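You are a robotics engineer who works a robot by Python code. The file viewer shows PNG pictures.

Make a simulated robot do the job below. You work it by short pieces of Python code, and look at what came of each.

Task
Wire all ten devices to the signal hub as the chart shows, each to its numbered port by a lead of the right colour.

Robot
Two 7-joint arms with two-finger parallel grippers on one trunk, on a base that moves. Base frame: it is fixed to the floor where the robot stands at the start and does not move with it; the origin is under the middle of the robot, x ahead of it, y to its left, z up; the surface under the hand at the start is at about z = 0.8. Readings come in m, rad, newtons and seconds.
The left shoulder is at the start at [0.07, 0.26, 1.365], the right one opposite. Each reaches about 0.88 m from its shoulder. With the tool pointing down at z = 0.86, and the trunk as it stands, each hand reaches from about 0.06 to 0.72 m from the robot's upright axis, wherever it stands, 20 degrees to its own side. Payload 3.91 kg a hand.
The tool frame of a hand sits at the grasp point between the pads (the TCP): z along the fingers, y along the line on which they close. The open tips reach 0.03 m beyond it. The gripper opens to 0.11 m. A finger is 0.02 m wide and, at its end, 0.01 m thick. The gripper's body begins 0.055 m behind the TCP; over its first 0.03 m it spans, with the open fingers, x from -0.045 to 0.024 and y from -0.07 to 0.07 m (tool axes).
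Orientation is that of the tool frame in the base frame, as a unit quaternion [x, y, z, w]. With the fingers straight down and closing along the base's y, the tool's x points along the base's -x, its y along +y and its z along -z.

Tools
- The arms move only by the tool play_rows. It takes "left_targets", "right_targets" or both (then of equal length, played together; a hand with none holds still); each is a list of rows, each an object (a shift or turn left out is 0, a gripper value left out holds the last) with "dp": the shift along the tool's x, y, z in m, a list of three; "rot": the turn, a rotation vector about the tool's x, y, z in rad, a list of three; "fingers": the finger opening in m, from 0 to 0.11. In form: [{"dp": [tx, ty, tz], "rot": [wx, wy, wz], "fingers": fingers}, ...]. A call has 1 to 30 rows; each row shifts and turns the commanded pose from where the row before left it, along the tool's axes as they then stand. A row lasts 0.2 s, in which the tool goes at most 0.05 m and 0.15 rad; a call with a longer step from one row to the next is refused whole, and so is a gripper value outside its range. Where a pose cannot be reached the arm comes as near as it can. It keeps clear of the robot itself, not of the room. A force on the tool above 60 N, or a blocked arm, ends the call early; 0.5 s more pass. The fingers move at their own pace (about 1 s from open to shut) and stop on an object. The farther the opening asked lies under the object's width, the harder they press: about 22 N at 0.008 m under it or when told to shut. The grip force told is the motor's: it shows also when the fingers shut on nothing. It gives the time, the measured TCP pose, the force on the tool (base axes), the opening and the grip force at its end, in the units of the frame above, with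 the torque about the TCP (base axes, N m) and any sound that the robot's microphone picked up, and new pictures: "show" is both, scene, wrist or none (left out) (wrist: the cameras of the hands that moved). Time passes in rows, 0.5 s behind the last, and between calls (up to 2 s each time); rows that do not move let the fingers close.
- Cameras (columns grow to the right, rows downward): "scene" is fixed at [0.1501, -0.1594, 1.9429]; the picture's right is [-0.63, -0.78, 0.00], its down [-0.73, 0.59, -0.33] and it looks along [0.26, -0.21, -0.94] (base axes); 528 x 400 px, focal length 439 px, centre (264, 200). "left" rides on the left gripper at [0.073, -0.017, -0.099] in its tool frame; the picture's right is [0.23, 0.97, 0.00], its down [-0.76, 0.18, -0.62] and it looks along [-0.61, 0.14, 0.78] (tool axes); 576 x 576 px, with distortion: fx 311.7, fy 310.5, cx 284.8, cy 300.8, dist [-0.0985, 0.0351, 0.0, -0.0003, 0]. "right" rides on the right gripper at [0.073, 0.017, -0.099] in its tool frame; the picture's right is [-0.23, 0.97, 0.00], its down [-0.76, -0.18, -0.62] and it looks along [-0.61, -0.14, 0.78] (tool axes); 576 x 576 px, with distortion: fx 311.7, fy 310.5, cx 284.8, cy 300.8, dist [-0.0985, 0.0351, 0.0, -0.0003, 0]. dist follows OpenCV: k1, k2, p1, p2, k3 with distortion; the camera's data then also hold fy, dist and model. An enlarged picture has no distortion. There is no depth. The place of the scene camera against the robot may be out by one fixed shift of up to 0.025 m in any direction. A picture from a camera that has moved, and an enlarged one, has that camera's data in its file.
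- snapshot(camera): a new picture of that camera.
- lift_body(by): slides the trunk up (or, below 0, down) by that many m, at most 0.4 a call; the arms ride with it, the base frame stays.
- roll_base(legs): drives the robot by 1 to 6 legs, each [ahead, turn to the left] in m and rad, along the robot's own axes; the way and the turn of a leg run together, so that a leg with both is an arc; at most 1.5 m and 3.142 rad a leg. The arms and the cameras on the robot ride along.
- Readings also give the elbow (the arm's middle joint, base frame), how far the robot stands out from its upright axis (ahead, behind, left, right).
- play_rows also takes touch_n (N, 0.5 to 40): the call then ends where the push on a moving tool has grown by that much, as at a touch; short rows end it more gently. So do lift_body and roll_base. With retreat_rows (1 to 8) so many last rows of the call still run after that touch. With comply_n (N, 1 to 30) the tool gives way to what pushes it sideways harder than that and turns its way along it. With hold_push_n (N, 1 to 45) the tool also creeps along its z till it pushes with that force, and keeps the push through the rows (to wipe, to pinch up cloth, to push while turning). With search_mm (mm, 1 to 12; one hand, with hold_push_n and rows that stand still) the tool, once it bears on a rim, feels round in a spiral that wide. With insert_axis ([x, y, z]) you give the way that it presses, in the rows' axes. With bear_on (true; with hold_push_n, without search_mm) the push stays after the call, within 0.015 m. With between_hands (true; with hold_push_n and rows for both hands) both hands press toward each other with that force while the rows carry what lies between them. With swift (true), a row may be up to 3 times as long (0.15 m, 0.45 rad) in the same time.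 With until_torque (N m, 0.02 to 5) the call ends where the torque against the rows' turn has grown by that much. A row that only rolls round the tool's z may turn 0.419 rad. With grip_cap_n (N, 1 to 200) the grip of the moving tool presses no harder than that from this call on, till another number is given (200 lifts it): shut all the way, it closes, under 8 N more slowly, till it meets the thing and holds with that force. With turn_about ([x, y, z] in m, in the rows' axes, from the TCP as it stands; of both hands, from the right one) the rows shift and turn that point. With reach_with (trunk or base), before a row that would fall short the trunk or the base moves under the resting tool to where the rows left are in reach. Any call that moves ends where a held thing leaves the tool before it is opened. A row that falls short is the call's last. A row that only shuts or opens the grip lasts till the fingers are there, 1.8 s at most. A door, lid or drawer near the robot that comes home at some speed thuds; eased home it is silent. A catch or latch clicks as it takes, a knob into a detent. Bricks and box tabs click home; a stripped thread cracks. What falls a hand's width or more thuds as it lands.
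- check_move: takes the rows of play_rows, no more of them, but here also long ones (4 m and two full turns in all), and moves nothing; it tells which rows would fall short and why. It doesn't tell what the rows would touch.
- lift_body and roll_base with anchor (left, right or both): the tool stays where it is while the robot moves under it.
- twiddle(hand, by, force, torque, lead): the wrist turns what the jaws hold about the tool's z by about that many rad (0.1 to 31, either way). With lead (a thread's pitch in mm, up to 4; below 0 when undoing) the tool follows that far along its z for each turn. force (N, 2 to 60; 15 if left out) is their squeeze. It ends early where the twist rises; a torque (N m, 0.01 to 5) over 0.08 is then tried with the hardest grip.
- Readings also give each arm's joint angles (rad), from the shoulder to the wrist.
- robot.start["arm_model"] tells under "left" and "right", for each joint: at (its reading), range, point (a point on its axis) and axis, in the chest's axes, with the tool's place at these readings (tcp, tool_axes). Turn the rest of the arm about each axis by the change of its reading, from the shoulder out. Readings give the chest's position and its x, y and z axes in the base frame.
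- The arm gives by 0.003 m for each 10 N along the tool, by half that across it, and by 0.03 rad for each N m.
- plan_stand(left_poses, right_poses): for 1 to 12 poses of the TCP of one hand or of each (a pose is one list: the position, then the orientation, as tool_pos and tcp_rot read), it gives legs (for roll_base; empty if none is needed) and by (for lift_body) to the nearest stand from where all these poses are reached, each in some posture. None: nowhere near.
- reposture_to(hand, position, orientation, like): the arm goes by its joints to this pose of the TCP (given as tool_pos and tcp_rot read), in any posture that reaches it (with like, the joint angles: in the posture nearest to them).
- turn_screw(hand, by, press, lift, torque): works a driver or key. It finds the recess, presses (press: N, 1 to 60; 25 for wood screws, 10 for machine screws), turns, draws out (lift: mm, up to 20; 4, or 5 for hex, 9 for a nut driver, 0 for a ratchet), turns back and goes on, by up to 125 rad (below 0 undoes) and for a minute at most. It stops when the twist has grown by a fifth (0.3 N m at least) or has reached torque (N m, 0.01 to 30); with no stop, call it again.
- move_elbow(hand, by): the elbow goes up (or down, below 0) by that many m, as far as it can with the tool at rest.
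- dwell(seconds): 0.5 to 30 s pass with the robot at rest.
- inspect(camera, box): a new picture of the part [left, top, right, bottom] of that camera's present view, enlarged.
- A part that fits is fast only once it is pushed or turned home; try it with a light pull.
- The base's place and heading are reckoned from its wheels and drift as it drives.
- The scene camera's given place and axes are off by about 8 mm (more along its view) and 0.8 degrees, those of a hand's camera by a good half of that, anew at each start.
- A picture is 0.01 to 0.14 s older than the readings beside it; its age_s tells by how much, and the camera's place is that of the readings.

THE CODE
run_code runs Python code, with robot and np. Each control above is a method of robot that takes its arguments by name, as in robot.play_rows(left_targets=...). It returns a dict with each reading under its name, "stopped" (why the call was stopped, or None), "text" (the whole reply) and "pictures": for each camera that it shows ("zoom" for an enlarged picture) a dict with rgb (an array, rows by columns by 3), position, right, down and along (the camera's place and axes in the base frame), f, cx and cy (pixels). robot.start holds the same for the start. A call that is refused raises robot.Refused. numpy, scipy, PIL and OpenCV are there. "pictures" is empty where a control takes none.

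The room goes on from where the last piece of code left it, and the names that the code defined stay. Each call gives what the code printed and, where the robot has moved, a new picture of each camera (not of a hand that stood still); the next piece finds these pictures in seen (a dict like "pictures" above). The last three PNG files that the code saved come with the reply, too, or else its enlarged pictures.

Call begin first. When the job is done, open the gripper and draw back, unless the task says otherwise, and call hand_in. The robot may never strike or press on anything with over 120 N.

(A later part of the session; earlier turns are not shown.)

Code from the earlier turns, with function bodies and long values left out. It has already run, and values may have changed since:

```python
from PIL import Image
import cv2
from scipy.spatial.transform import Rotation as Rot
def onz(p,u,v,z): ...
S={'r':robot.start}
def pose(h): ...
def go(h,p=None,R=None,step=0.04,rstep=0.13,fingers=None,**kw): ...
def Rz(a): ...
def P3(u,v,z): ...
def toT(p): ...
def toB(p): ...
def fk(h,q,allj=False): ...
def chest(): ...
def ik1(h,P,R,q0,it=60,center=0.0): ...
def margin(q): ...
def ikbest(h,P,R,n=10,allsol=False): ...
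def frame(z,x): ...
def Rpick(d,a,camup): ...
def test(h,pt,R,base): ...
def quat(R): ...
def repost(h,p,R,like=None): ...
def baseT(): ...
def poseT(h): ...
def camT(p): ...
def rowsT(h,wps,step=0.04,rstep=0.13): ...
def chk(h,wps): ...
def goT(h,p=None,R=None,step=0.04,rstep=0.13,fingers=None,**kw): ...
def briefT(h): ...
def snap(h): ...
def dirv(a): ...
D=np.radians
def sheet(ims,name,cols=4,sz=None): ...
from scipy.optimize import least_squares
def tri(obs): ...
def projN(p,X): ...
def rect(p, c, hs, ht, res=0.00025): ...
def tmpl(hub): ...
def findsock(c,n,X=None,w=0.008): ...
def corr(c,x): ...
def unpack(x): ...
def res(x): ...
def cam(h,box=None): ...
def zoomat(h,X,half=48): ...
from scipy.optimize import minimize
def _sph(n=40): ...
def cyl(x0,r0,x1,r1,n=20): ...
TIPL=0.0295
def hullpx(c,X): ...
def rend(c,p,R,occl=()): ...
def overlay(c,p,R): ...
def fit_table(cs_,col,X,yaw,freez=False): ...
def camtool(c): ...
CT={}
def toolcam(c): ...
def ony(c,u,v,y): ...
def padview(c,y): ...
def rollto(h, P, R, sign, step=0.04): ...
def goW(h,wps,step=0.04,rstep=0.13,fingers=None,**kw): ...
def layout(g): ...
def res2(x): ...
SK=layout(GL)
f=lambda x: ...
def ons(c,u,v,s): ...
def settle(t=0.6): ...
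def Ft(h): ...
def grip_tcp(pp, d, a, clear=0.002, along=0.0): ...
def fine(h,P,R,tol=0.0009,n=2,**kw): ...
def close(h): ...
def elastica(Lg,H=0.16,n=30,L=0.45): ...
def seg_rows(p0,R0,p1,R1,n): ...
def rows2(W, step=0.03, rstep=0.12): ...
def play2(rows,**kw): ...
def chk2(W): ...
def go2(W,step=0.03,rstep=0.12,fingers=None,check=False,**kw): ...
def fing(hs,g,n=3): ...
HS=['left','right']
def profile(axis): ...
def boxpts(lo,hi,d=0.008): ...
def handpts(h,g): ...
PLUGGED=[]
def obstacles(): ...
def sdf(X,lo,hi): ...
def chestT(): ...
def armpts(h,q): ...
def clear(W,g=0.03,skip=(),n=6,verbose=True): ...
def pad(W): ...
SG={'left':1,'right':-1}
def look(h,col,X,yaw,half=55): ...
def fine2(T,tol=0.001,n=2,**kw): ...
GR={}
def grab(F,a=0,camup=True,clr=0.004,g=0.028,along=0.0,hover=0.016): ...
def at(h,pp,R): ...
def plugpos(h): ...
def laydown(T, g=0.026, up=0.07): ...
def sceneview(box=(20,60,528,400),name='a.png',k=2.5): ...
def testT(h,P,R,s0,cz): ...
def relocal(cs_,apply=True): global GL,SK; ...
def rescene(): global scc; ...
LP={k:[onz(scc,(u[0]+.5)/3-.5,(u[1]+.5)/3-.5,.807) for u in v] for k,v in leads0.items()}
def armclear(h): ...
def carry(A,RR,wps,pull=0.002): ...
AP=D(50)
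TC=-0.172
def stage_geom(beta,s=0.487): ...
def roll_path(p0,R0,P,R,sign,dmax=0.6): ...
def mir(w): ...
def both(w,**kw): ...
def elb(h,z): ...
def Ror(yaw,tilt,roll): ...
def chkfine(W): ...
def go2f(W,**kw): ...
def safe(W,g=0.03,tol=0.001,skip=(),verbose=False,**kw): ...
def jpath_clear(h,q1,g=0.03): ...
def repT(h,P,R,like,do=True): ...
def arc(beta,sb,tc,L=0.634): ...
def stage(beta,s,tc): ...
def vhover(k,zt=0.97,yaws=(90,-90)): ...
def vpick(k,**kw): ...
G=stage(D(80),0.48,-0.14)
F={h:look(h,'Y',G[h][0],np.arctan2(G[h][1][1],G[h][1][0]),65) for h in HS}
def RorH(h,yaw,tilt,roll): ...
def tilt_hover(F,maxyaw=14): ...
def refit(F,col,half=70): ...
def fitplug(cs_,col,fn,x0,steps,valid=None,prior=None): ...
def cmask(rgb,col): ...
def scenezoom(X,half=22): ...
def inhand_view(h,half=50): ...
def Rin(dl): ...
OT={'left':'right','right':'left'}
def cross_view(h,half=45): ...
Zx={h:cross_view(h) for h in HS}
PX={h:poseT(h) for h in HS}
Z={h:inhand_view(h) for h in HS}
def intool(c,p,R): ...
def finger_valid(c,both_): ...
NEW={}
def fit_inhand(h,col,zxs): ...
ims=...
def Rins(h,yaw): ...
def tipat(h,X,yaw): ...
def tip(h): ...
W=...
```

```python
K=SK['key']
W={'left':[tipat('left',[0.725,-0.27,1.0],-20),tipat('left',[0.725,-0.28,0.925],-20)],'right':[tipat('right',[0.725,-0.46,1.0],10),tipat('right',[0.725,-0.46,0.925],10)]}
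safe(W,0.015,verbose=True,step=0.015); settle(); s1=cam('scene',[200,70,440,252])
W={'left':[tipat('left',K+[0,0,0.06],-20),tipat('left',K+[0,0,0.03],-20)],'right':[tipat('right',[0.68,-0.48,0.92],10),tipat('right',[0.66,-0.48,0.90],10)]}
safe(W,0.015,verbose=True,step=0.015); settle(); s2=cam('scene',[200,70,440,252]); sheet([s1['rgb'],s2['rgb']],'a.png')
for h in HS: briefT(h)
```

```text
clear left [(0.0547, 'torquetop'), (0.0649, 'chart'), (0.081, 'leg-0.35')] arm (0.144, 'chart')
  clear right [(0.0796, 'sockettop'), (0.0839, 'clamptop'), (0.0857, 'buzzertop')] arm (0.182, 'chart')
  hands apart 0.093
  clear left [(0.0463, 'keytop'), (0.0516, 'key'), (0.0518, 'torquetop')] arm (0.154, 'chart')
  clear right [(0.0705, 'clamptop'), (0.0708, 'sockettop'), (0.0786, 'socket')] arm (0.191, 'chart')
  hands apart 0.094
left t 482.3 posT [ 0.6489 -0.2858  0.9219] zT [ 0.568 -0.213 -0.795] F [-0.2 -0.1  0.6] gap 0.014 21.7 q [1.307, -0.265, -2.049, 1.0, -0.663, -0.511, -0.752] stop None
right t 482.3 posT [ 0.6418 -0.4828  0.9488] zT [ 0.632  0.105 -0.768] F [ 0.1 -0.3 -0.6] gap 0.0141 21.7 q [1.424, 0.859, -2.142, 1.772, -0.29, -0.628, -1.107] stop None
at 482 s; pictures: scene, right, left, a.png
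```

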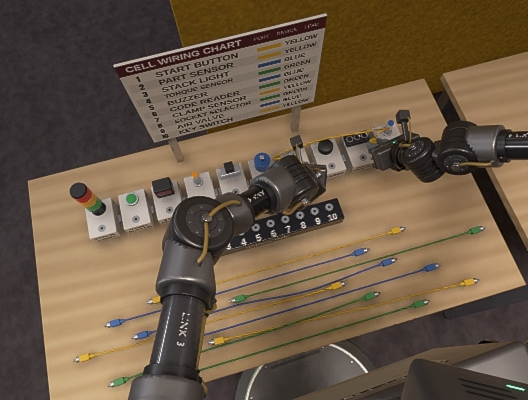

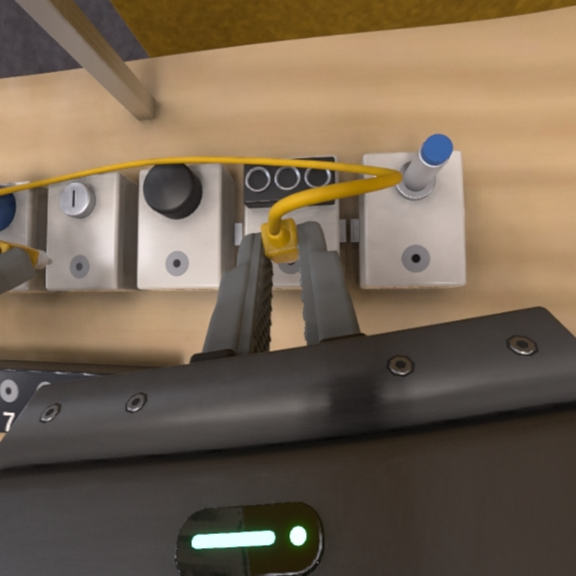

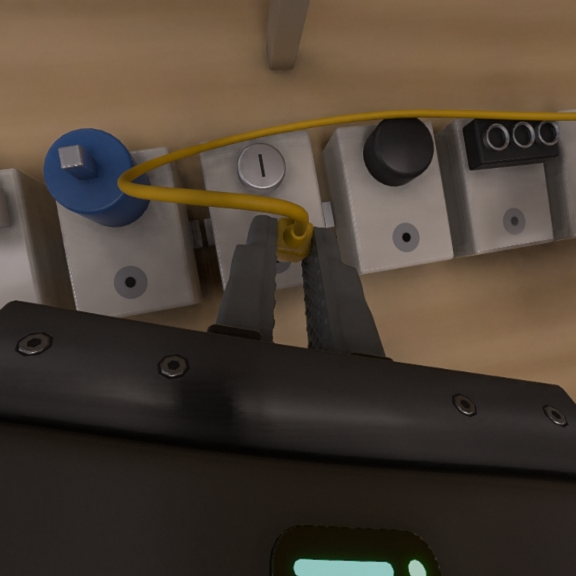

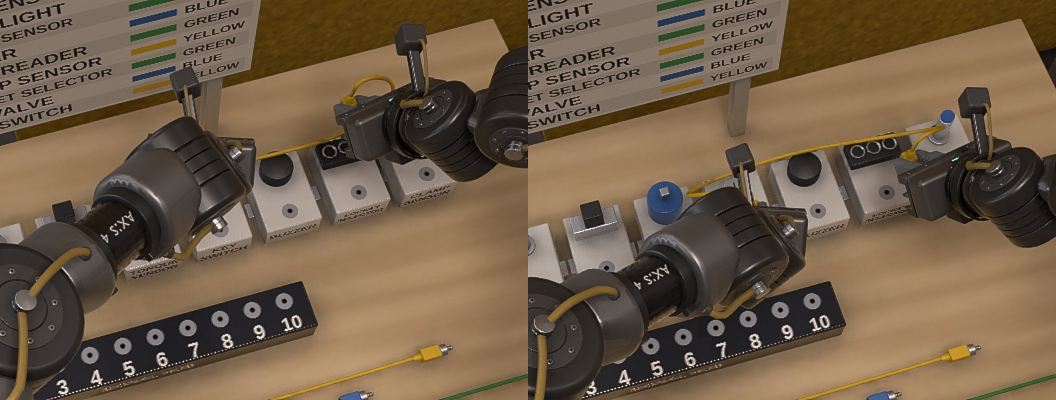

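```python
def camfix(h):
    c=cam(h); p,R=poseT(h); q=dict(c); q['position']=p+R@CT[h][0]; q['right'],q['down'],q['along']=(R@CT[h][1]).T; return q
def sock_meas(h,n,verbose=True):
    c=camfix(h); ob=[]
    for m in SK:
        if m in PLUGGED or np.linalg.norm(SK[m]-SK[n])>0.24: continue
        f=findsock(c,m,w=0.005)
        if f and f[2]>0.86: ob.append((m,f[1]))
    if not ob: print('no sockets seen'); return SK[n],0
    def f(x):
        Rr=Rot.from_rotvec(x[3:]).as_matrix()
        return np.r_[np.concatenate([(projN(c,SK[n]+x[:3]+Rr@(SK[m]-SK[n]))-u)/0.25 for m,u in ob]),x[:3]/0.0012,x[3:]/0.003]
    s=least_squares(f,np.zeros(6),loss='soft_l1',x_scale=1e-3)
    if verbose: print('  seen',[m for m,u in ob],'shift',(s.x[:3]*1000).round(1),'res',np.abs(s.fun[:-6]).max().round(1))
    return SK[n]+s.x[:3],len(ob)
def rel(h,dp,step=0.002,**kw):
    p,R=poseT(h); return goT(h,p+np.array(dp),R,step=step,**kw)
def align(h,n,yaw,hgt=0.005,tol=0.0005,it=3):
    for i in range(it):
        X,k=sock_meas(h,n); e=X+[0,0,hgt]-tip(h); P,R=tipat(h,X+[0,0,hgt],yaw); ang=Rot.from_matrix(poseT(h)[1].T@R).magnitude()
        print('  align err mm',(e*1000).round(1),'ang',round(np.degrees(ang),1))
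        if np.linalg.norm(e[:2])<tol and abs(e[2])<0.002: break
        if i==it-1: break
        goT(h,P,R if ang>0.01 else None,step=0.006,touch_n=4); settle(0.5)
    return X
X=align('left','key',-20,it=4)
z=cam('left',[220,170,370,320]); Image.fromarray(z['rgb']).save('a.png')
for i in range(9):
    r=rel('left',[0,0,-0.002],step=0.001,touch_n=8); settle(0.5); print(((tip('left')-X)*1000).round(1),Ft('left').round(1),r.get('sound'),[l for l in r['text'].split('\n') if 'sound' in l or 'click' in l])
    if r['stopped'] or Ft('left')[2]>7: break
```

```text
seen ['torque', 'buzzer', 'socket'] shift [-1.4  0.5  0.1] res 1.8
  align err mm [  0.4  -0.6 -24.3] ang 0.4
  seen ['torque', 'buzzer', 'socket'] shift [ 0.1  0.  -0.3] res 1.4
  align err mm [-0.7 -0.1  0.4] ang 0.4
  seen ['torque', 'buzzer', 'socket'] shift [-0.4  0.8  1. ] res 1.3
  align err mm [-0.1 -0.2 -0.3] ang 0.4
[-1.  -1.3  2.5] [-0.3 -0.  -0.2] None []
[-1.4  0.1 -0.8] [2.5 2.6 1.5] None []
[-1.2 -1.1 -1. ] [1.8 2.3 2.4] None []
[-0.6 -1.2 -2.6] [2.3 2.5 4.1] None []
[-1.2 -0.3 -3.4] [1.5 1.7 5.3] None []
[-0.  -0.2 -4.4] [2.5 2.7 7.6] None []
at 494 s; pictures: scene, left, a.png
```

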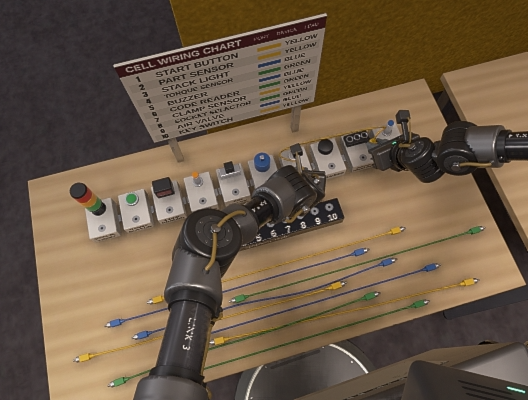

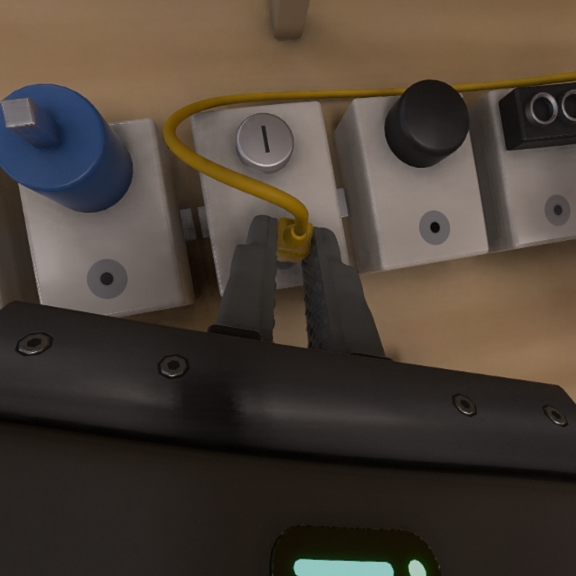

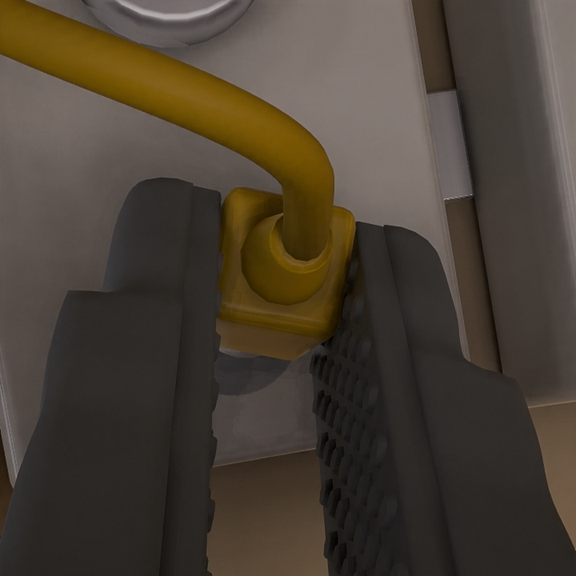

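```python
def snd(r): return [l for l in r['text'].split('\n') if 'sound' in l.lower() or 'click' in l.lower() or 'heard' in l.lower()]
z0=zoomat('right',X+[0,0,0.01],30)
for i in range(8):
    f=Ft('left'); lat=np.clip(f[:2]*0.00012,-0.0004,0.0004)
    r=rel('left',[lat[0],lat[1],-0.0015],step=0.002); s_=snd(r); r2=settle(0.5); print(((tip('left')-X)*1000).round(1),Ft('left').round(1),s_,snd(r2),S['r']['left_torque'])
    if r['stopped'] or Ft('left')[2]>20: break
z1=zoomat('right',X+[0,0,0.01],30); sheet([z0['rgb'],z1['rgb']],'a.png'); print(r['text'])
```

```text
[-0.  -0.4 -4.7] [1.8 2.6 9.9] [] [] [-0.01, -0.3, 0.07]
[-1.3 -0.7 -5.7] [ 1.4  1.5 11.4] [] [] [-0.06, -0.24, 0.04]
[-1.2 -1.2 -6.3] [2.2 1.2 9.1] [] [] [-0.08, -0.22, 0.06]
[ -1.   -0.2 -10.9] [0.5 2.3 9.3] ['heard: snap'] [] [-0.09, -0.2, 0.05]
[ -1.1  -0.2 -10.9] [ 0.9  2.7 12.1] [] [] [-0.08, -0.2, 0.01]
[ -1.1  -0.2 -10.9] [-0.5  1.3 15.8] [] [] [-0.14, -0.23, 0.03]
[ -1.1  -0.3 -11. ] [-0.1  4.  17.6] [] [] [-0.07, -0.27, 0.04]
[ -1.   -0.2 -11. ] [-1.3  2.  21.7] [] [] [-0.15, -0.28, 0.03]
time: 500.9
left_tool_pos: [0.4859, -0.5157, 0.8822]
left_tcp_rot: [0.878, -0.345, 0.307, 0.122]
left_force: [-0.2, 2.7, 20.9]
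left_torque: [-0.21, -0.28, 0.04]
left_finger_gap: 0.014
left_finger_force: 21.5
left_joint angles: [1.187, -0.278, -2.039, 0.864, -0.557, -0.525, -0.902]
left_elbow: [0.3811, -0.1951, 1.2139]
right_tool_pos: [0.4011, -0.6936, 0.9509]
right_tcp_rot: [0.934, -0.106, 0.338, 0.04]
right_force: [0.4, 1.6, -0.3]
right_torque: [0.0, 0.04, -0.02]
right_finger_gap: 0.0141
right_finger_force: 22.1
right_joint angles: [1.421, 0.855, -2.143, 1.766, -0.283, -0.628, -1.11]
right_elbow: [0.0887, -0.7897, 1.3033]
left joints allow a turn about the tool's z of: [2.443, -2.793]
trunk travel left (down, up): [-0.867, 0.073]
robot x, y, heading: [-0.0288, -0.1742, -0.362]
stands out: [0.635, 0.284, 0.331, 0.61]
chest position: [-0.0354, -0.1759, 1.3597]
chest axes: [[0.9357, -0.3528, 0.0024], [0.3528, 0.9357, -0.0007], [-0.002, 0.0015, 1.0]]
at 501 s; pictures: scene, left, a.png
```

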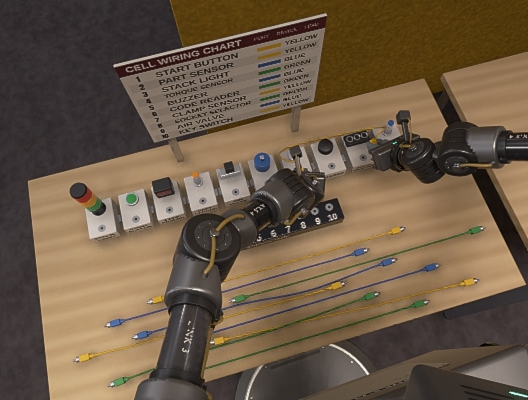

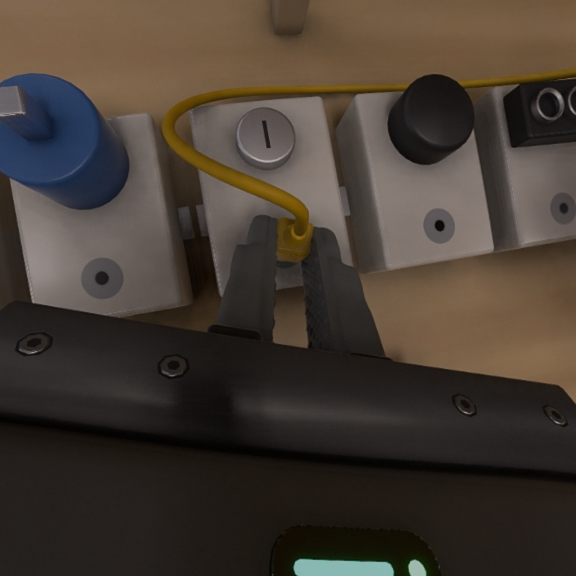

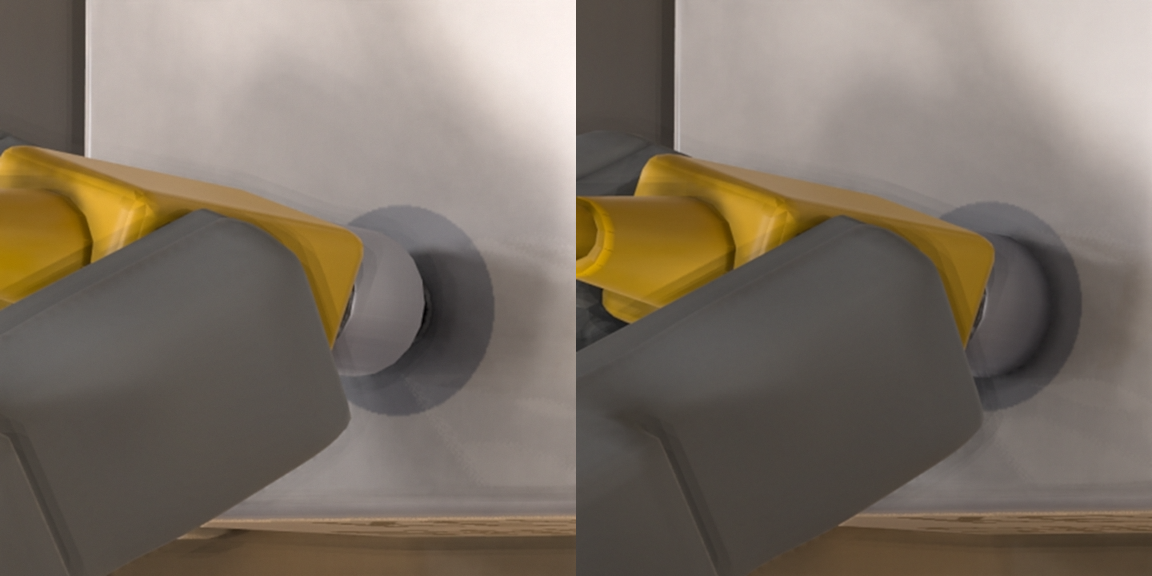

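```python
def unload(h,target=0.0,tol=1.5):
    for i in range(4):
        f=Ft(h); e=f-[0,0,target]
        if abs(e[2])<tol and np.linalg.norm(e[:2])<3: break
        rel(h,np.clip(e*[0.00013,0.00013,0.00027],-0.005,0.005),step=0.003); settle(0.6)
def release(h,n,back=0.05):
    z0=tip(h)[2]; unload(h,-3.0,1.0); print('  pull test F',Ft(h).round(1),'rise mm',round((tip(h)[2]-z0)*1000,1))
    if tip(h)[2]-z0>0.0028: raise RuntimeError('came out')
    unload(h); fing([h],0.026); PLUGGED.append(n)
    p,R=poseT(h); goT(h,p-back*R[:,2],R,step=0.01,touch_n=6)
release('left','key'); briefT('left')
p,R=poseT('left')
safe({'left':[(p+[-0.05,0.02,0.03],R),([0.50,-0.10,0.99],Rpick(dirv(D(-15)),D(35),True)),([0.50,0.08,0.99],Rpick(dirv(D(-15)),D(35),True))]},verbose=True); settle()
c=cam('scene',[220,90,420,242]); Image.fromarray(c['rgb']).save('a.png')
```

```text
pull test F [ 0.  -0.9 -2.1] rise mm 0.1
left t 509.5 posT [ 0.6208 -0.2746  0.9244] zT [ 0.568 -0.214 -0.795] F [ 0.4  0.3 -0.3] gap 0.026 0.0 q [1.274, -0.18, -1.951, 1.173, -0.717, -0.661, -0.768] stop None
  clear left [(0.0342, 'plug_key'), (0.0575, 'torquetop'), (0.0596, 'key')] arm (0.18, 'hub')
  hands apart 0.117
at 514 s; pictures: scene, left, a.png
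```

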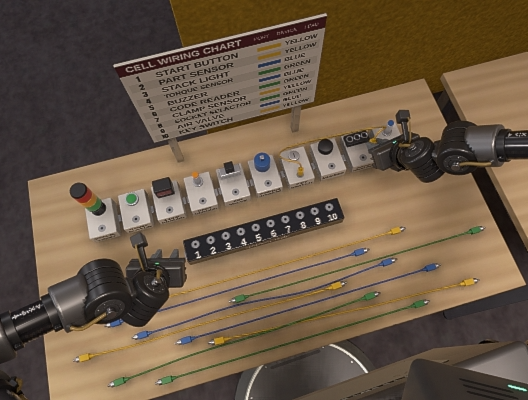

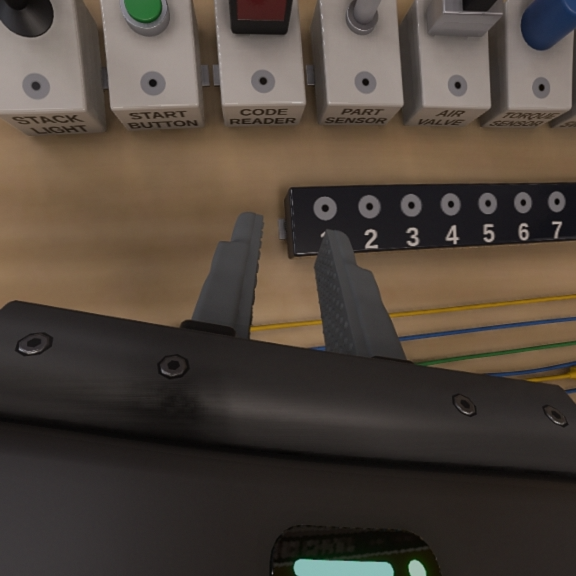

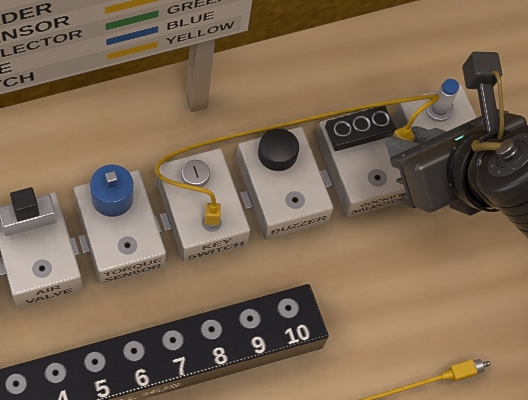

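```python
def press(h,n,X):
    snapd=False
    r=rel(h,[0,0,(X[2]-0.003)-tip(h)[2]],step=0.0015,touch_n=6); settle(0.5); e=(tip(h)-X)*1000; f=Ft(h); print('  entry',e.round(1),f.round(1))
    for i in range(14):
        f=Ft(h); lat=np.clip(f[:2]*0.00012,-0.0005,0.0005)
        r=rel(h,[lat[0],lat[1],-0.002],step=0.002); s_=snd(r); r2=settle(0.5); s_+=snd(r2); e=(tip(h)-X)*1000; f=Ft(h)
        print('   ',e.round(1),f.round(1),s_ or '')
        snapd|=any('snap' in x for x in s_)
        if r['stopped']: break
        if e[2]>-2.5 and f[2]>10: break
        if snapd and f[2]>12: break
        if f[2]>24: break
    return snapd
P10=SK['p10']
safe({'right':[tipat('right',[0.62,-0.42,0.92],10),tipat('right',P10+[0,0,0.05],10),tipat('right',P10+[0,0,0.006],10)]},0.015,verbose=True,step=0.015); settle()
X=align('right','p10',10,it=4)
c=cam('scene',[220,90,420,242]); Image.fromarray(c['rgb']).save('a.png')
ok=press('right','p10',X); print(ok)
if ok: release('right','p10')
```

```text
clear right [(0.0258, 'hub'), (0.0668, 'table'), (0.0771, 'sockettop')] arm (0.164, 'hub')
  hands apart 0.322
  seen ['torque', 'buzzer', 'socket', 'p6'] shift [-1.  -0.5  0.5] res 0.2
  align err mm [ 1.4 -1.1 -2.2] ang 0.4
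  seen ['torque', 'buzzer', 'socket', 'p6', 'p7', 'p9'] shift [-1.  -0.   0.1] res 1.3
  align err mm [-0.5  0.4 -0. ] ang 0.4
  seen ['torque', 'buzzer', 'socket', 'p6', 'p7', 'p8', 'p9'] shift [-0.5  0.4 -1. ] res 1.1
  align err mm [ 0.3 -0.   0.3] ang 0.4
  entry [ 0.3  0.3 -1.1] [-0.1 -0.6  3.6]
    [-0.3  0.  -1.4] [-0.1 -1.2  4.4] 
    [ 1.8 -1.4 -2.9] [-0.4  0.4  5.9] 
    [-1.   0.4 -4.9] [-0.2 -1.   9.3] 
    [ 0.4 -0.7 -3.8] [-0.2 -0.1 10.8] 
    [-1.4 -0.4 -8.4] [ 1.  -0.1  8.8] ['heard: snap']
    [-1.4 -0.4 -8.8] [ 0.8 -1.1 14.2] 
True
  pull test F [-0.8  0.9 -3. ] rise mm 0.0
at 538 s; pictures: scene, right, a.png
```

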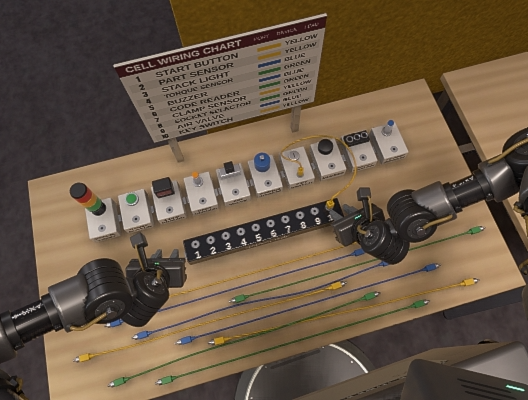

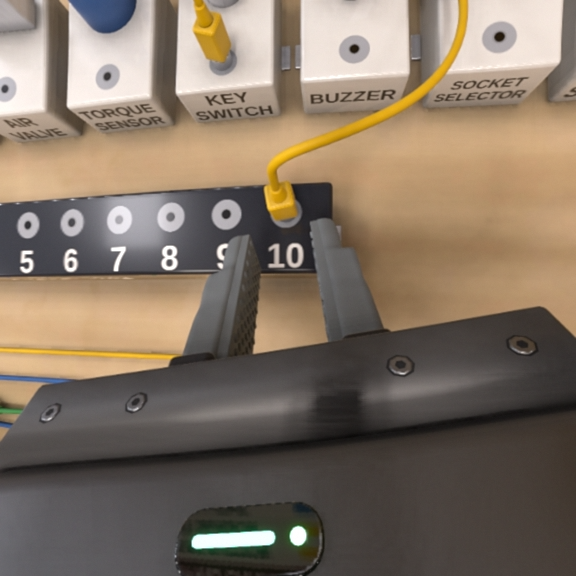

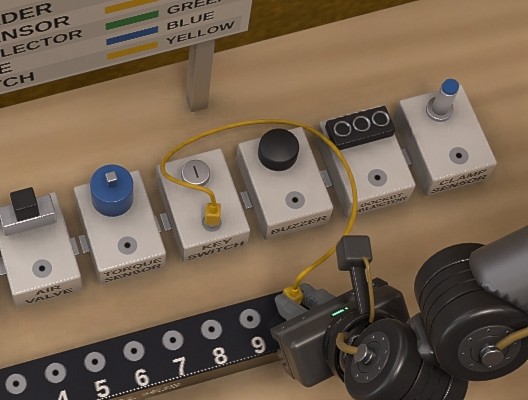

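```python
def park(h,z=0.99):
    p,R=poseT(h); t=TC+SG[h]*0.26
    safe({h:[(np.array([p[0]-0.04,p[1],max(p[2]+0.03,0.95)]),R),([0.48,0.5*(p[1]+t),z],Rpick(dirv(D(-15*SG[h])),D(33),True)),([0.48,t,z],Rpick(dirv(D(-10*SG[h])),D(30),True))]})
park('right')
c=cam('scene',[105,0,335,150]); a=np.arange(0.06,-0.385,-0.0005); b=np.arange(1.26,0.93,-0.0005)
X=np.stack([0.812+0*a[None]+0*b[:,None],a[None]+0*b[:,None],b[:,None]+0*a[None]],-1); uv_=projN(c,X).astype(np.float32)
Image.fromarray(cv2.remap(np.ascontiguousarray(c['rgb']),uv_[...,0],uv_[...,1],cv2.INTER_CUBIC)).save('b.png')
def laydown(T,g=0.026,up=0.07):
    safe({h:[at(h,[*T[h][0],0.8075+0.008],T[h][1])] for h in T},0.015,step=0.015); settle(0.5)
    for h in T:
        go2({h:[at(h,[*T[h][0],0.8075-0.001],T[h][1])]},step=0.003,touch_n=2.5); settle(0.5); print(h,'laid',plugpos(h),'F',Ft(h).round(1))
    fing(list(T),g)
    go2({h:[(poseT(h)[0]+[0,0,up],None)] for h in T},step=0.02)
def phaseA(k,tc=-0.14,s=0.48,beta=80,**kw):
    global F,G
    vpick(k,**kw); G=stage(D(beta),s,tc); settle()
    F={h:look(h,k[0],G[h][0],np.arctan2(G[h][1][1],G[h][1][0]),65) for h in HS}
    tilt_hover(F)
    F3=refit(F,k[0]); ims=[F3[h][3] for h in HS]; FS={}
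    for h in HS:
        c=scenezoom(F3[h][0]); (p,RP),yw,s_=fit_table([c],k[0],F3[h][0],np.arctan2(F3[h][1][1],F3[h][1][0])); print(h,'scene',p,round(np.degrees(yw),1),round(s_,2)); ims.append(overlay(c,p,RP)); FS[h]=(p,RP[:,0],s_)
    sheet(ims,'a.png',sz=330); return F,F3,FS
F,F3,FS=phaseA('Yb')
```

```text
left plug [0.4519 0.1483 0.8075] 90.9 score 0.82
right plug [ 0.453  -0.4892  0.8075] -90.1 score 0.85
left gap 0.014 22.3 err [0.9 0.6 2.4] F [0.9 0.2 0.2] inhand [-0.0006  0.      0.0299] [1. 0. 0.]
right gap 0.0141 22.0 err [-1.8 -0.8 -0.5] F [-0.6 -0.9  0.1] inhand [-0.0009  0.      0.027 ] [1.    0.    0.004]
STOPPED stopped in row 3 (left hand): the force on the tool changed by as much as was asked; the commanded pose now lies on the row's line, as far along as th
left laid [0.4797 0.0839 0.8084] F [ 0.4 -0.4  0.7]
STOPPED stopped in row 4 (right hand): the force on the tool changed by as much as was asked; the commanded pose now lies on the row's line, as far along as t
right laid [ 0.4808 -0.3628  0.8083] F [-0.2 -0.5  0.2]
left plug [0.4804 0.0869 0.8075] 19.1 score 0.8
right plug [ 0.481  -0.3636  0.8075] -9.9 score 0.94
left t 575.5 posT [0.4484 0.0788 0.8585] zT [ 0.745  0.178 -0.643] F [ 0.5 -0.5 -0.5] gap 0.036 0.1 q [0.291, 0.56, -1.529, 1.897, 1.442, -1.014, 0.33] stop None
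right t 575.5 posT [ 0.4452 -0.3581  0.854 ] zT [ 0.754 -0.124 -0.645] F [0.6 0.4 0.6] gap 0.036 0.0 q [0.098, 0.4, -1.292, 1.894, 1.449, -0.897, 0.084] stop None
left refit [0.4823 0.088  0.8075] 18.8 0.81
right refit [ 0.4878 -0.3651  0.8075] -7.8 0.93
left scene [0.4782 0.0876 0.8075] 19.3 0.89
right scene [ 0.4802 -0.3661  0.8075] -8.8 0.88
at 575 s; pictures: scene, right, left, b.png, a.png
```

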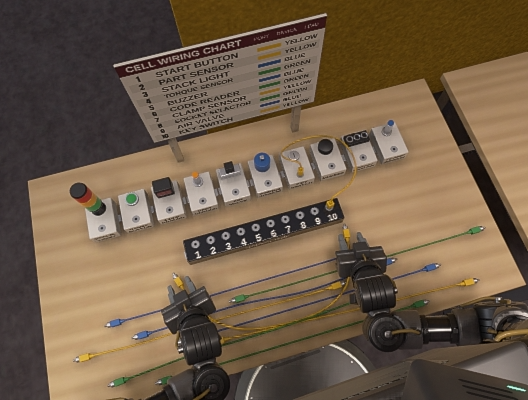

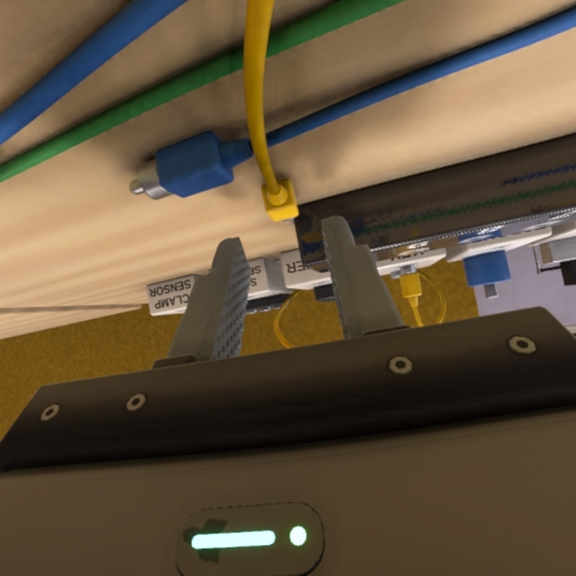

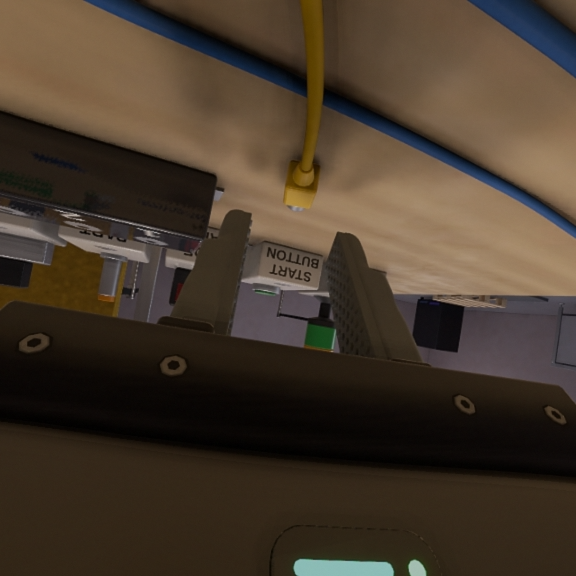

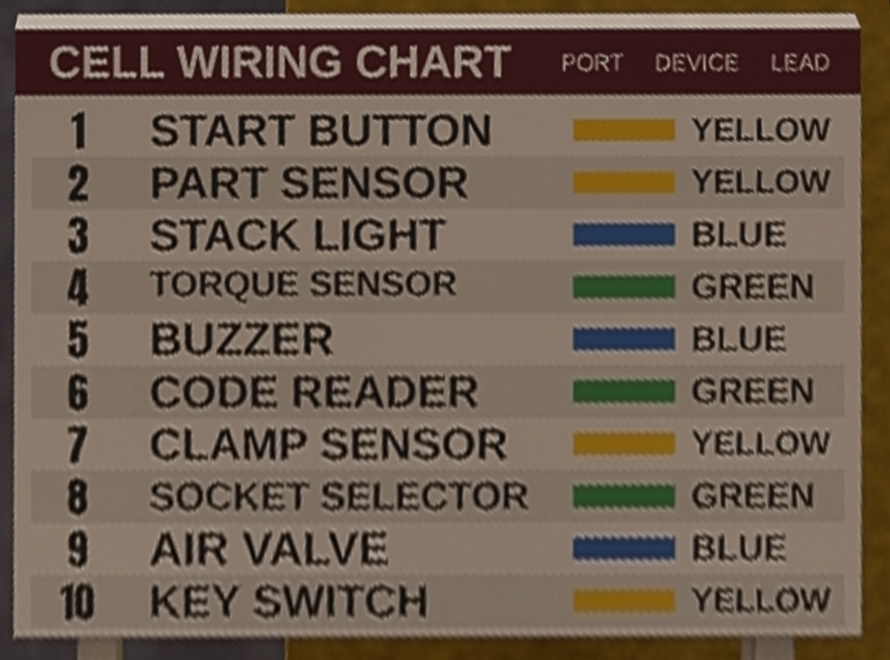

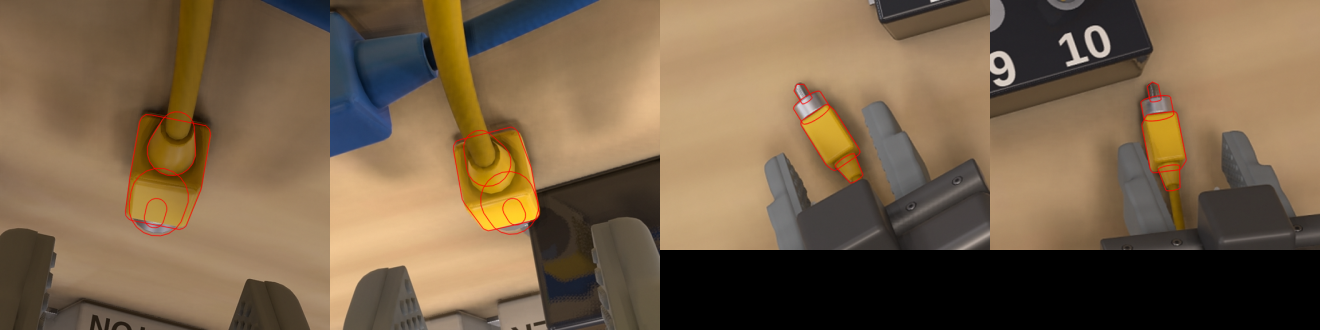

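```python
def phaseB(col,F,F3,FS,maxyaw=17,along=0.0):
    global Zx,PX
    F4={}
    for h in HS:
        p3,d3=F3[h][:2]; d=FS[h][1] if FS[h][2]>0.7 else d3
        ax=F[h][0] if FS[h][2]<0.7 else 0.5*(F[h][0]+FS[h][0]+[0.0015,0.001,0])
        p=p3+d*((ax-p3)@d); y=np.degrees(np.arctan2(d[1],d[0]))*SG[h]; F4[h]=(p,dirv(SG[h]*D(min(y,maxyaw))))
    fing(HS,0.032)
    t=chkfine({h:[(grip_tcp(*F4[h],AP),Rpick(F4[h][1],AP,False))] for h in HS})
    if 'every' not in t: raise RuntimeError(t)
    grab(F4,a=AP,camup=False,clr=0.0022,g=0.032,hover=0.017,along=along)
    lift_roll(col)
def lift_roll(col):
    go2({h:[(poseT(h)[0]+[-0.003,0,0.03],None)] for h in HS},step=0.01)
    for wp in [([0.45,0.06,0.89],Ror(-15,46,0)),([0.47,0.04,0.97],Ror(-35,32,0)),([0.50,0.0,1.06],Ror(-40,12,10)),([0.52,-0.075,1.11],Ror(-30,10,90)),([0.54,-0.075,1.11],Ror(-25,14,135))]:
        safe({'left':[wp],'right':mir([wp])},0.015,step=0.025)
    measure_inhand(col)
    wp=([0.56,-0.075,1.11],Ror(-15,5,180)); safe({'left':[wp],'right':mir([wp])},0.015,rstep=0.08); settle()
def measure_inhand(col):
    settle(1); V={h:[intool(cross_view(h,50),*poseT(h))] for h in HS}
    go2({h:[(poseT(h)[0]+[0.004,0,0.006],None)] for h in HS}); settle(1)
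    for h in HS: V[h].append(intool(cross_view(h,50),*poseT(h)))
    ims=[]
    for h in HS:
        GR[h],o=fit_inhand(h,col,V[h]); ims+=[o[0],overlay(inhand_view(h),GR[h][0],Rin(GR[h][1]))]
    sheet(ims,'a.png',4,sz=330)
phaseB('Y',F,F3,FS)
K=SK['part']
W={'right':[at('right',[0.60,-0.15,1.08],RorH('right',-15,15,180)),tipat('right',[0.66,-0.08,1.03],22),tipat('right',[0.725,-0.05,1.02],22),tipat('right',[0.725,-0.04,0.935],22),tipat('right',K+[0,0,0.06],22),tipat('right',K+[0,0,-0.016],22)],
   'left':[at('left',[0.60,0.05,1.08],RorH('left',-10,15,180)),tipat('left',[0.66,0.11,1.03],-10),tipat('left',[0.725,0.13,1.02],-10),tipat('left',[0.725,0.14,0.935],-10),tipat('left',[0.66,0.15,0.92],-10),tipat('left',[0.65,0.15,0.90],-10)]}
print(chkfine(W)); clear(W,0.015)
```

```text
left gap 0.0139 21.9 err [ 0.6 -0.5 -1.1] F [0.6 0.5 0.5] inhand [0.0021 0.     0.0283] [-0.646  0.     0.763]
right gap 0.0139 21.8 err [-0.3 -0.1 -0. ] F [ 0.1  0.5 -0.3] inhand [0.0028 0.     0.0295] [-0.638  0.     0.77 ]
left inhand [0.0018 0.     0.0274] angle 38.7 was [0.0021 0.     0.0283] 40.3
right inhand [0.0026 0.     0.0272] angle 34.2 was [0.0028 0.     0.0295] 39.7
every row is in reach
  clear right [(0.0043, 'part'), (0.024, 'parttop'), (0.0345, 'air')] arm (0.13, 'airtop')
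  clear left [(0.0467, 'stacktop'), (0.0541, 'codetop'), (0.0791, 'start')] arm (0.133, 'stacktop')
  hands apart 0.085
at 603 s; pictures: scene, right, left, a.png
```

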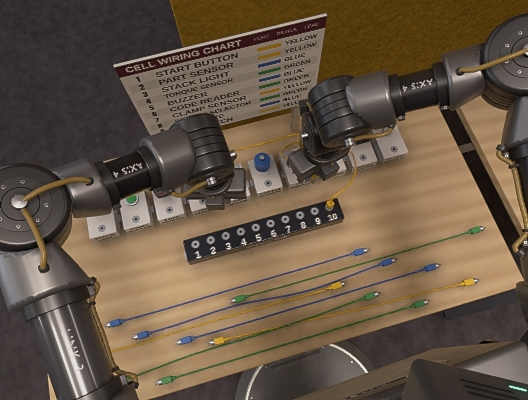

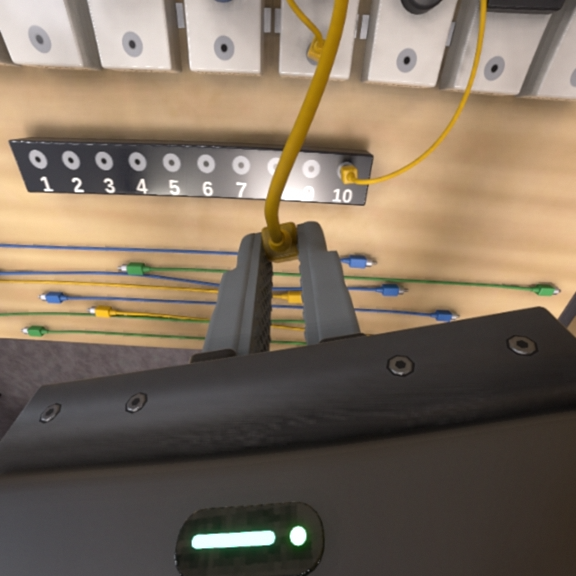

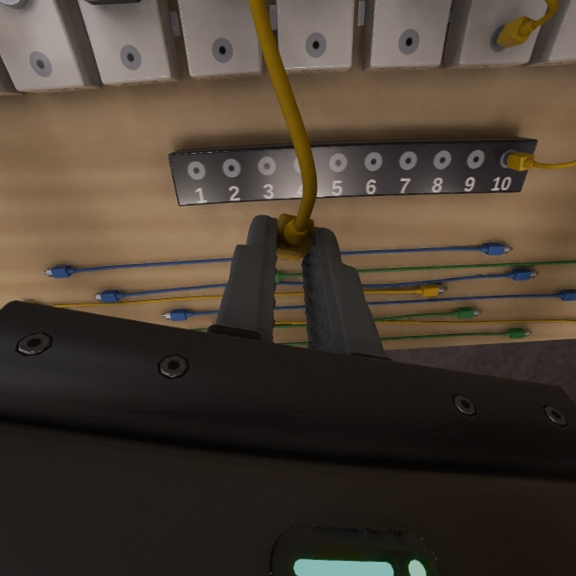

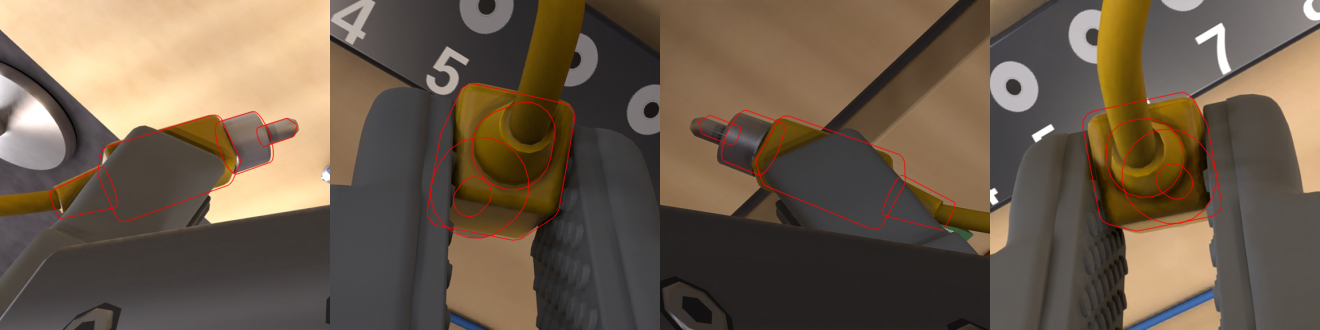

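```python
W['right'][-1]=tipat('right',K+[0,0,0.008],22)
safe(W,0.015,step=0.02); settle()
def insert(h,n,yaw,back=0.05):
    X=align(h,n,yaw,it=4); ok=press(h,n,X); print(n,'snap',ok)
    if not ok: raise RuntimeError('no snap')
    release(h,n,back)
c=cam('scene',[100,110,320,277]); Image.fromarray(c['rgb']).save('a.png')
insert('right','part',22); park('right')
c=cam('scene',[100,110,320,277]); Image.fromarray(c['rgb']).save('b.png')
```

```text
seen ['start', 'code', 'air'] shift [-0.4 -0.4  0.3] res 0.3
  align err mm [-0.5 -0.8 -2.6] ang 0.4
  seen ['start', 'code', 'air'] shift [-0.1 -0.3  0.4] res 0.3
  align err mm [ 0.7 -0.  -0.3] ang 0.4
  seen ['start', 'code', 'air'] shift [ 1.  -0.4  0.5] res 0.3
  align err mm [-0.3  0.  -0. ] ang 0.4
  entry [-0.1 -0.1 -1.7] [-0.3 -0.6  3.8]
    [-0.7  0.2 -3.8] [0.8 0.4 5.2] 
    [-0.2 -0.4 -2.7] [-0.4 -2.   6.7] 
    [-0.2  0.4 -5.5] [0.1 0.  8.7] 
    [-0.8 -0.3 -4.5] [-0.5 -0.8 11.3] 
    [ 0.   0.2 -9. ] [1.6 0.3 8.7] ['heard: snap']
    [ 0.2  0.5 -9.2] [ 0.6 -2.6 12.4] 
part snap True
  pull test F [-0.4  2.1 -1.2] rise mm 0.1
at 633 s; pictures: scene, right, left, a.png, b.png
```

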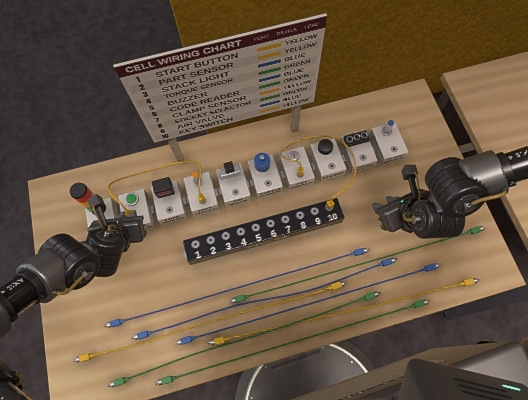

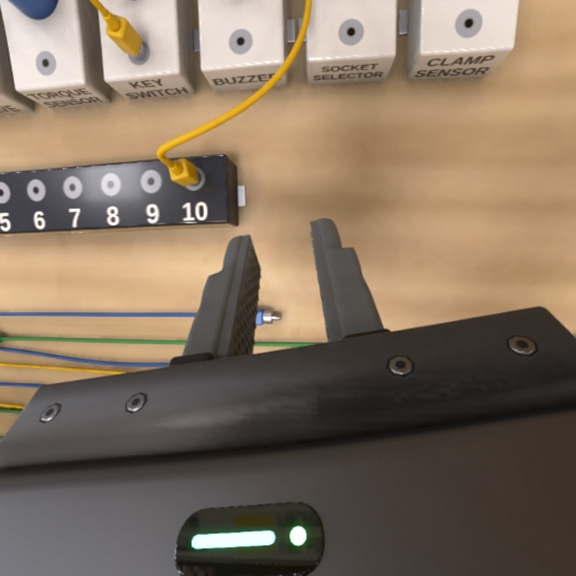

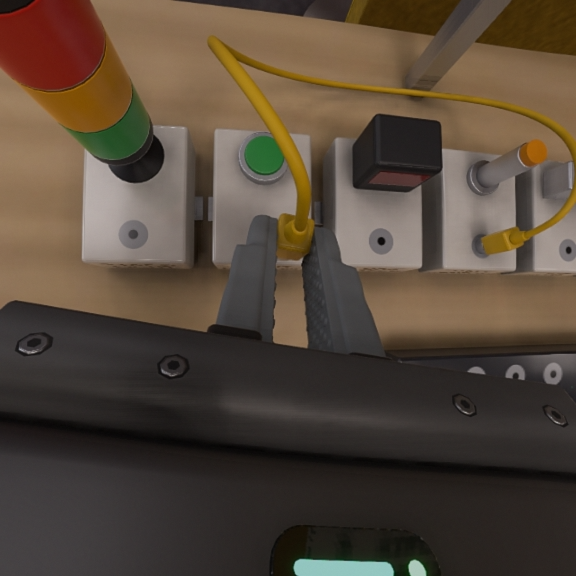

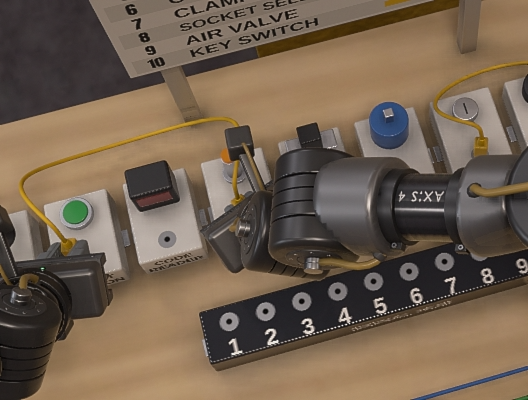

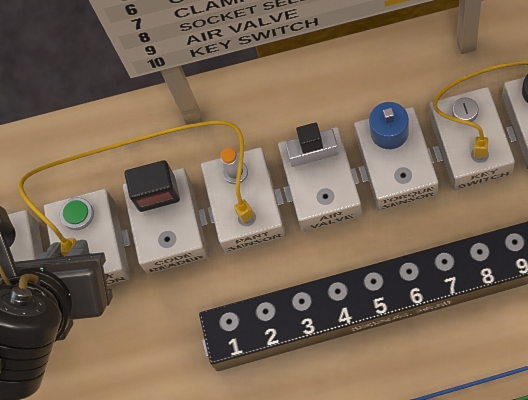

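```python
K=SK['p2']
safe({'left':[tipat('left',[0.61,0.07,0.92],-10),tipat('left',K+[0,0,0.05],-10),tipat('left',K+[0,0,0.007],-10)]},0.015,step=0.015); settle()
insert('left','p2',-10); park('left')
c=cam('scene',[100,110,380,322]); Image.fromarray(c['rgb']).save('b.png')
```

```text
seen ['air', 'torque', 'p1', 'p4', 'p5', 'p6'] shift [0.3 0.2 0.4] res 0.3
  align err mm [-0.5  2.  -1.9] ang 0.2
  seen ['air', 'torque', 'p1', 'p4', 'p5', 'p6'] shift [ 0.9  0.7 -0.2] res 0.4
  align err mm [ 0.9  0.  -0. ] ang 0.2
  seen ['air', 'torque', 'p1', 'p4', 'p5', 'p6'] shift [-0.7  0.3  0.8] res 0.5
  align err mm [-0.5 -0.5  0.2] ang 0.2
  seen ['air', 'torque', 'p1', 'p4', 'p5', 'p6'] shift [ 0.5 -0.2 -0.1] res 0.6
  align err mm [ 0.2 -0.8 -0.5] ang 0.2
  entry [-0.5 -0.8 -0.3] [-0.1  1.5  3.5]
    [-0.   1.1 -1.1] [0.5 1.6 3.7] 
    [-0.1  0.6 -2.6] [-0.5  1.   8. ] 
    [-1.  -0.3 -2.9] [-0.6  0.7  9.9] 
    [-1.1  1.4 -6.9] [-0.8  0.9  8.8] 
    [-1.2  0.3 -8.4] [-1.1  1.7  8. ] ['heard: snap']
    [-1.1  0.5 -8.6] [-0.1  0.1 13.2] 
p2 snap True
  pull test F [-0.4 -0.2 -5.9] rise mm 0.2
at 662 s; pictures: scene, left, b.png
```

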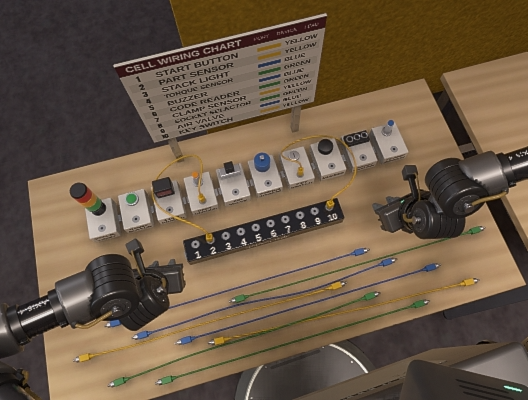

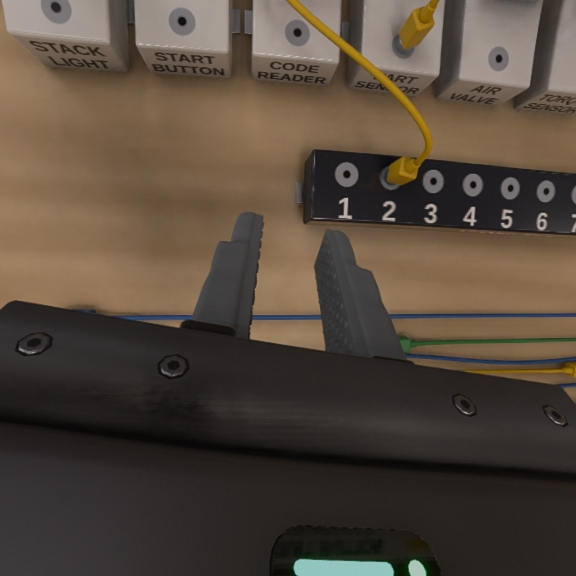

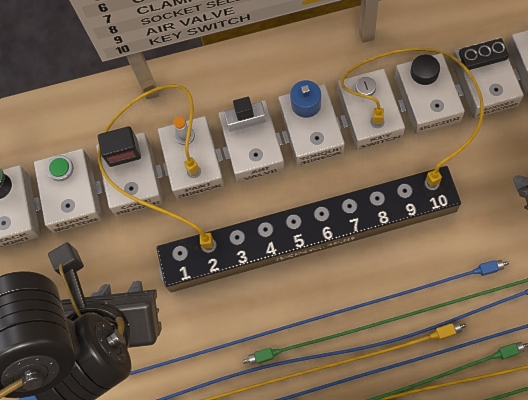

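```python
def locate(k):
    out=[];ims=[]
    for i in (0,1):
        c=scenezoom(LP[k][i],26); y0=(1-2*i)*np.pi/2; m=cv2.morphologyEx(cmask(c['rgb'],k[0]),cv2.MORPH_OPEN,np.ones((21,21),np.uint8))
        n,lab,st,ce=cv2.connectedComponentsWithStats((m>0.5).astype(np.uint8)); X=LP[k][i]
        if n>1: j=1+np.argmin(np.linalg.norm(ce[1:]-[264,200],axis=1)); X=onz(c,*ce[j],0.809)
        (p,RP),yw,s_=fit_table([c],k[0],X,y0); print(k,i,'scene',p,round(np.degrees(yw),1),round(s_,2)); out.append((p,np.degrees(yw),s_))
    for i in (0,1):
        if out[i][2]>0.6: LP[k][i]=out[i][0]+[0.001,0,0]
    return [o[1] if o[2]>0.6 else (1-2*i)*90 for i,o in enumerate(out)]
y=locate('B3')
F,F3,FS=phaseA('B3',yaws=y)
```

```text
B3 0 scene [0.4223 0.2634 0.8075] 78.0 0.31
B3 1 scene [ 0.4254 -0.3809  0.8075] -90.7 0.8
left plug [0.4253 0.2605 0.8075] 91.2 score 0.76
right plug [ 0.4256 -0.3781  0.8075] -92.3 score 0.77
left gap 0.014 21.9 err [-0.1  0.7  1.2] F [-0.3 -0.9 -0.3] inhand [-0.0008  0.      0.0287] [1.    0.    0.002]
right gap 0.014 22.1 err [-1.3 -0.   0.1] F [-0.3  0.2 -0.1] inhand [-0.      0.      0.0276] [ 1.     0.    -0.002]
STOPPED stopped in row 4 (left hand): the force on the tool changed by as much as was asked; the commanded pose now lies on the row's line, as far along as th
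left laid [0.4794 0.084  0.8062] F [-0.7 -0.9 -0.4]
right laid [ 0.4794 -0.3628  0.8065] F [-0.1 -0.3 -0.1]
left plug [0.4807 0.0842 0.8075] 13.9 score 0.8
right plug [ 0.4812 -0.3629  0.8075] -10.7 score 0.8
left t 695.0 posT [0.4451 0.0755 0.8563] zT [ 0.749  0.183 -0.636] F [-0.7  0.1 -0.3] gap 0.0359 0.0 q [0.206, 0.532, -1.405, 1.911, 1.415, -0.974, 0.258] stop None
right t 695.0 posT [ 0.4459 -0.3572  0.8565] zT [ 0.753 -0.14  -0.643] F [-0.2 -0.4  0.1] gap 0.0358 0.1 q [0.063, 0.361, -1.22, 1.904, 1.456, -0.876, 0.012] stop None
left refit [0.4818 0.0846 0.8075] 16.9 0.87
right refit [ 0.4837 -0.3615  0.8075] -11.7 0.89
left scene [0.4777 0.0832 0.8075] 14.7 0.8
right scene [ 0.4802 -0.3646  0.8075] -10.9 0.78
at 695 s; pictures: scene, right, left, a.png
```

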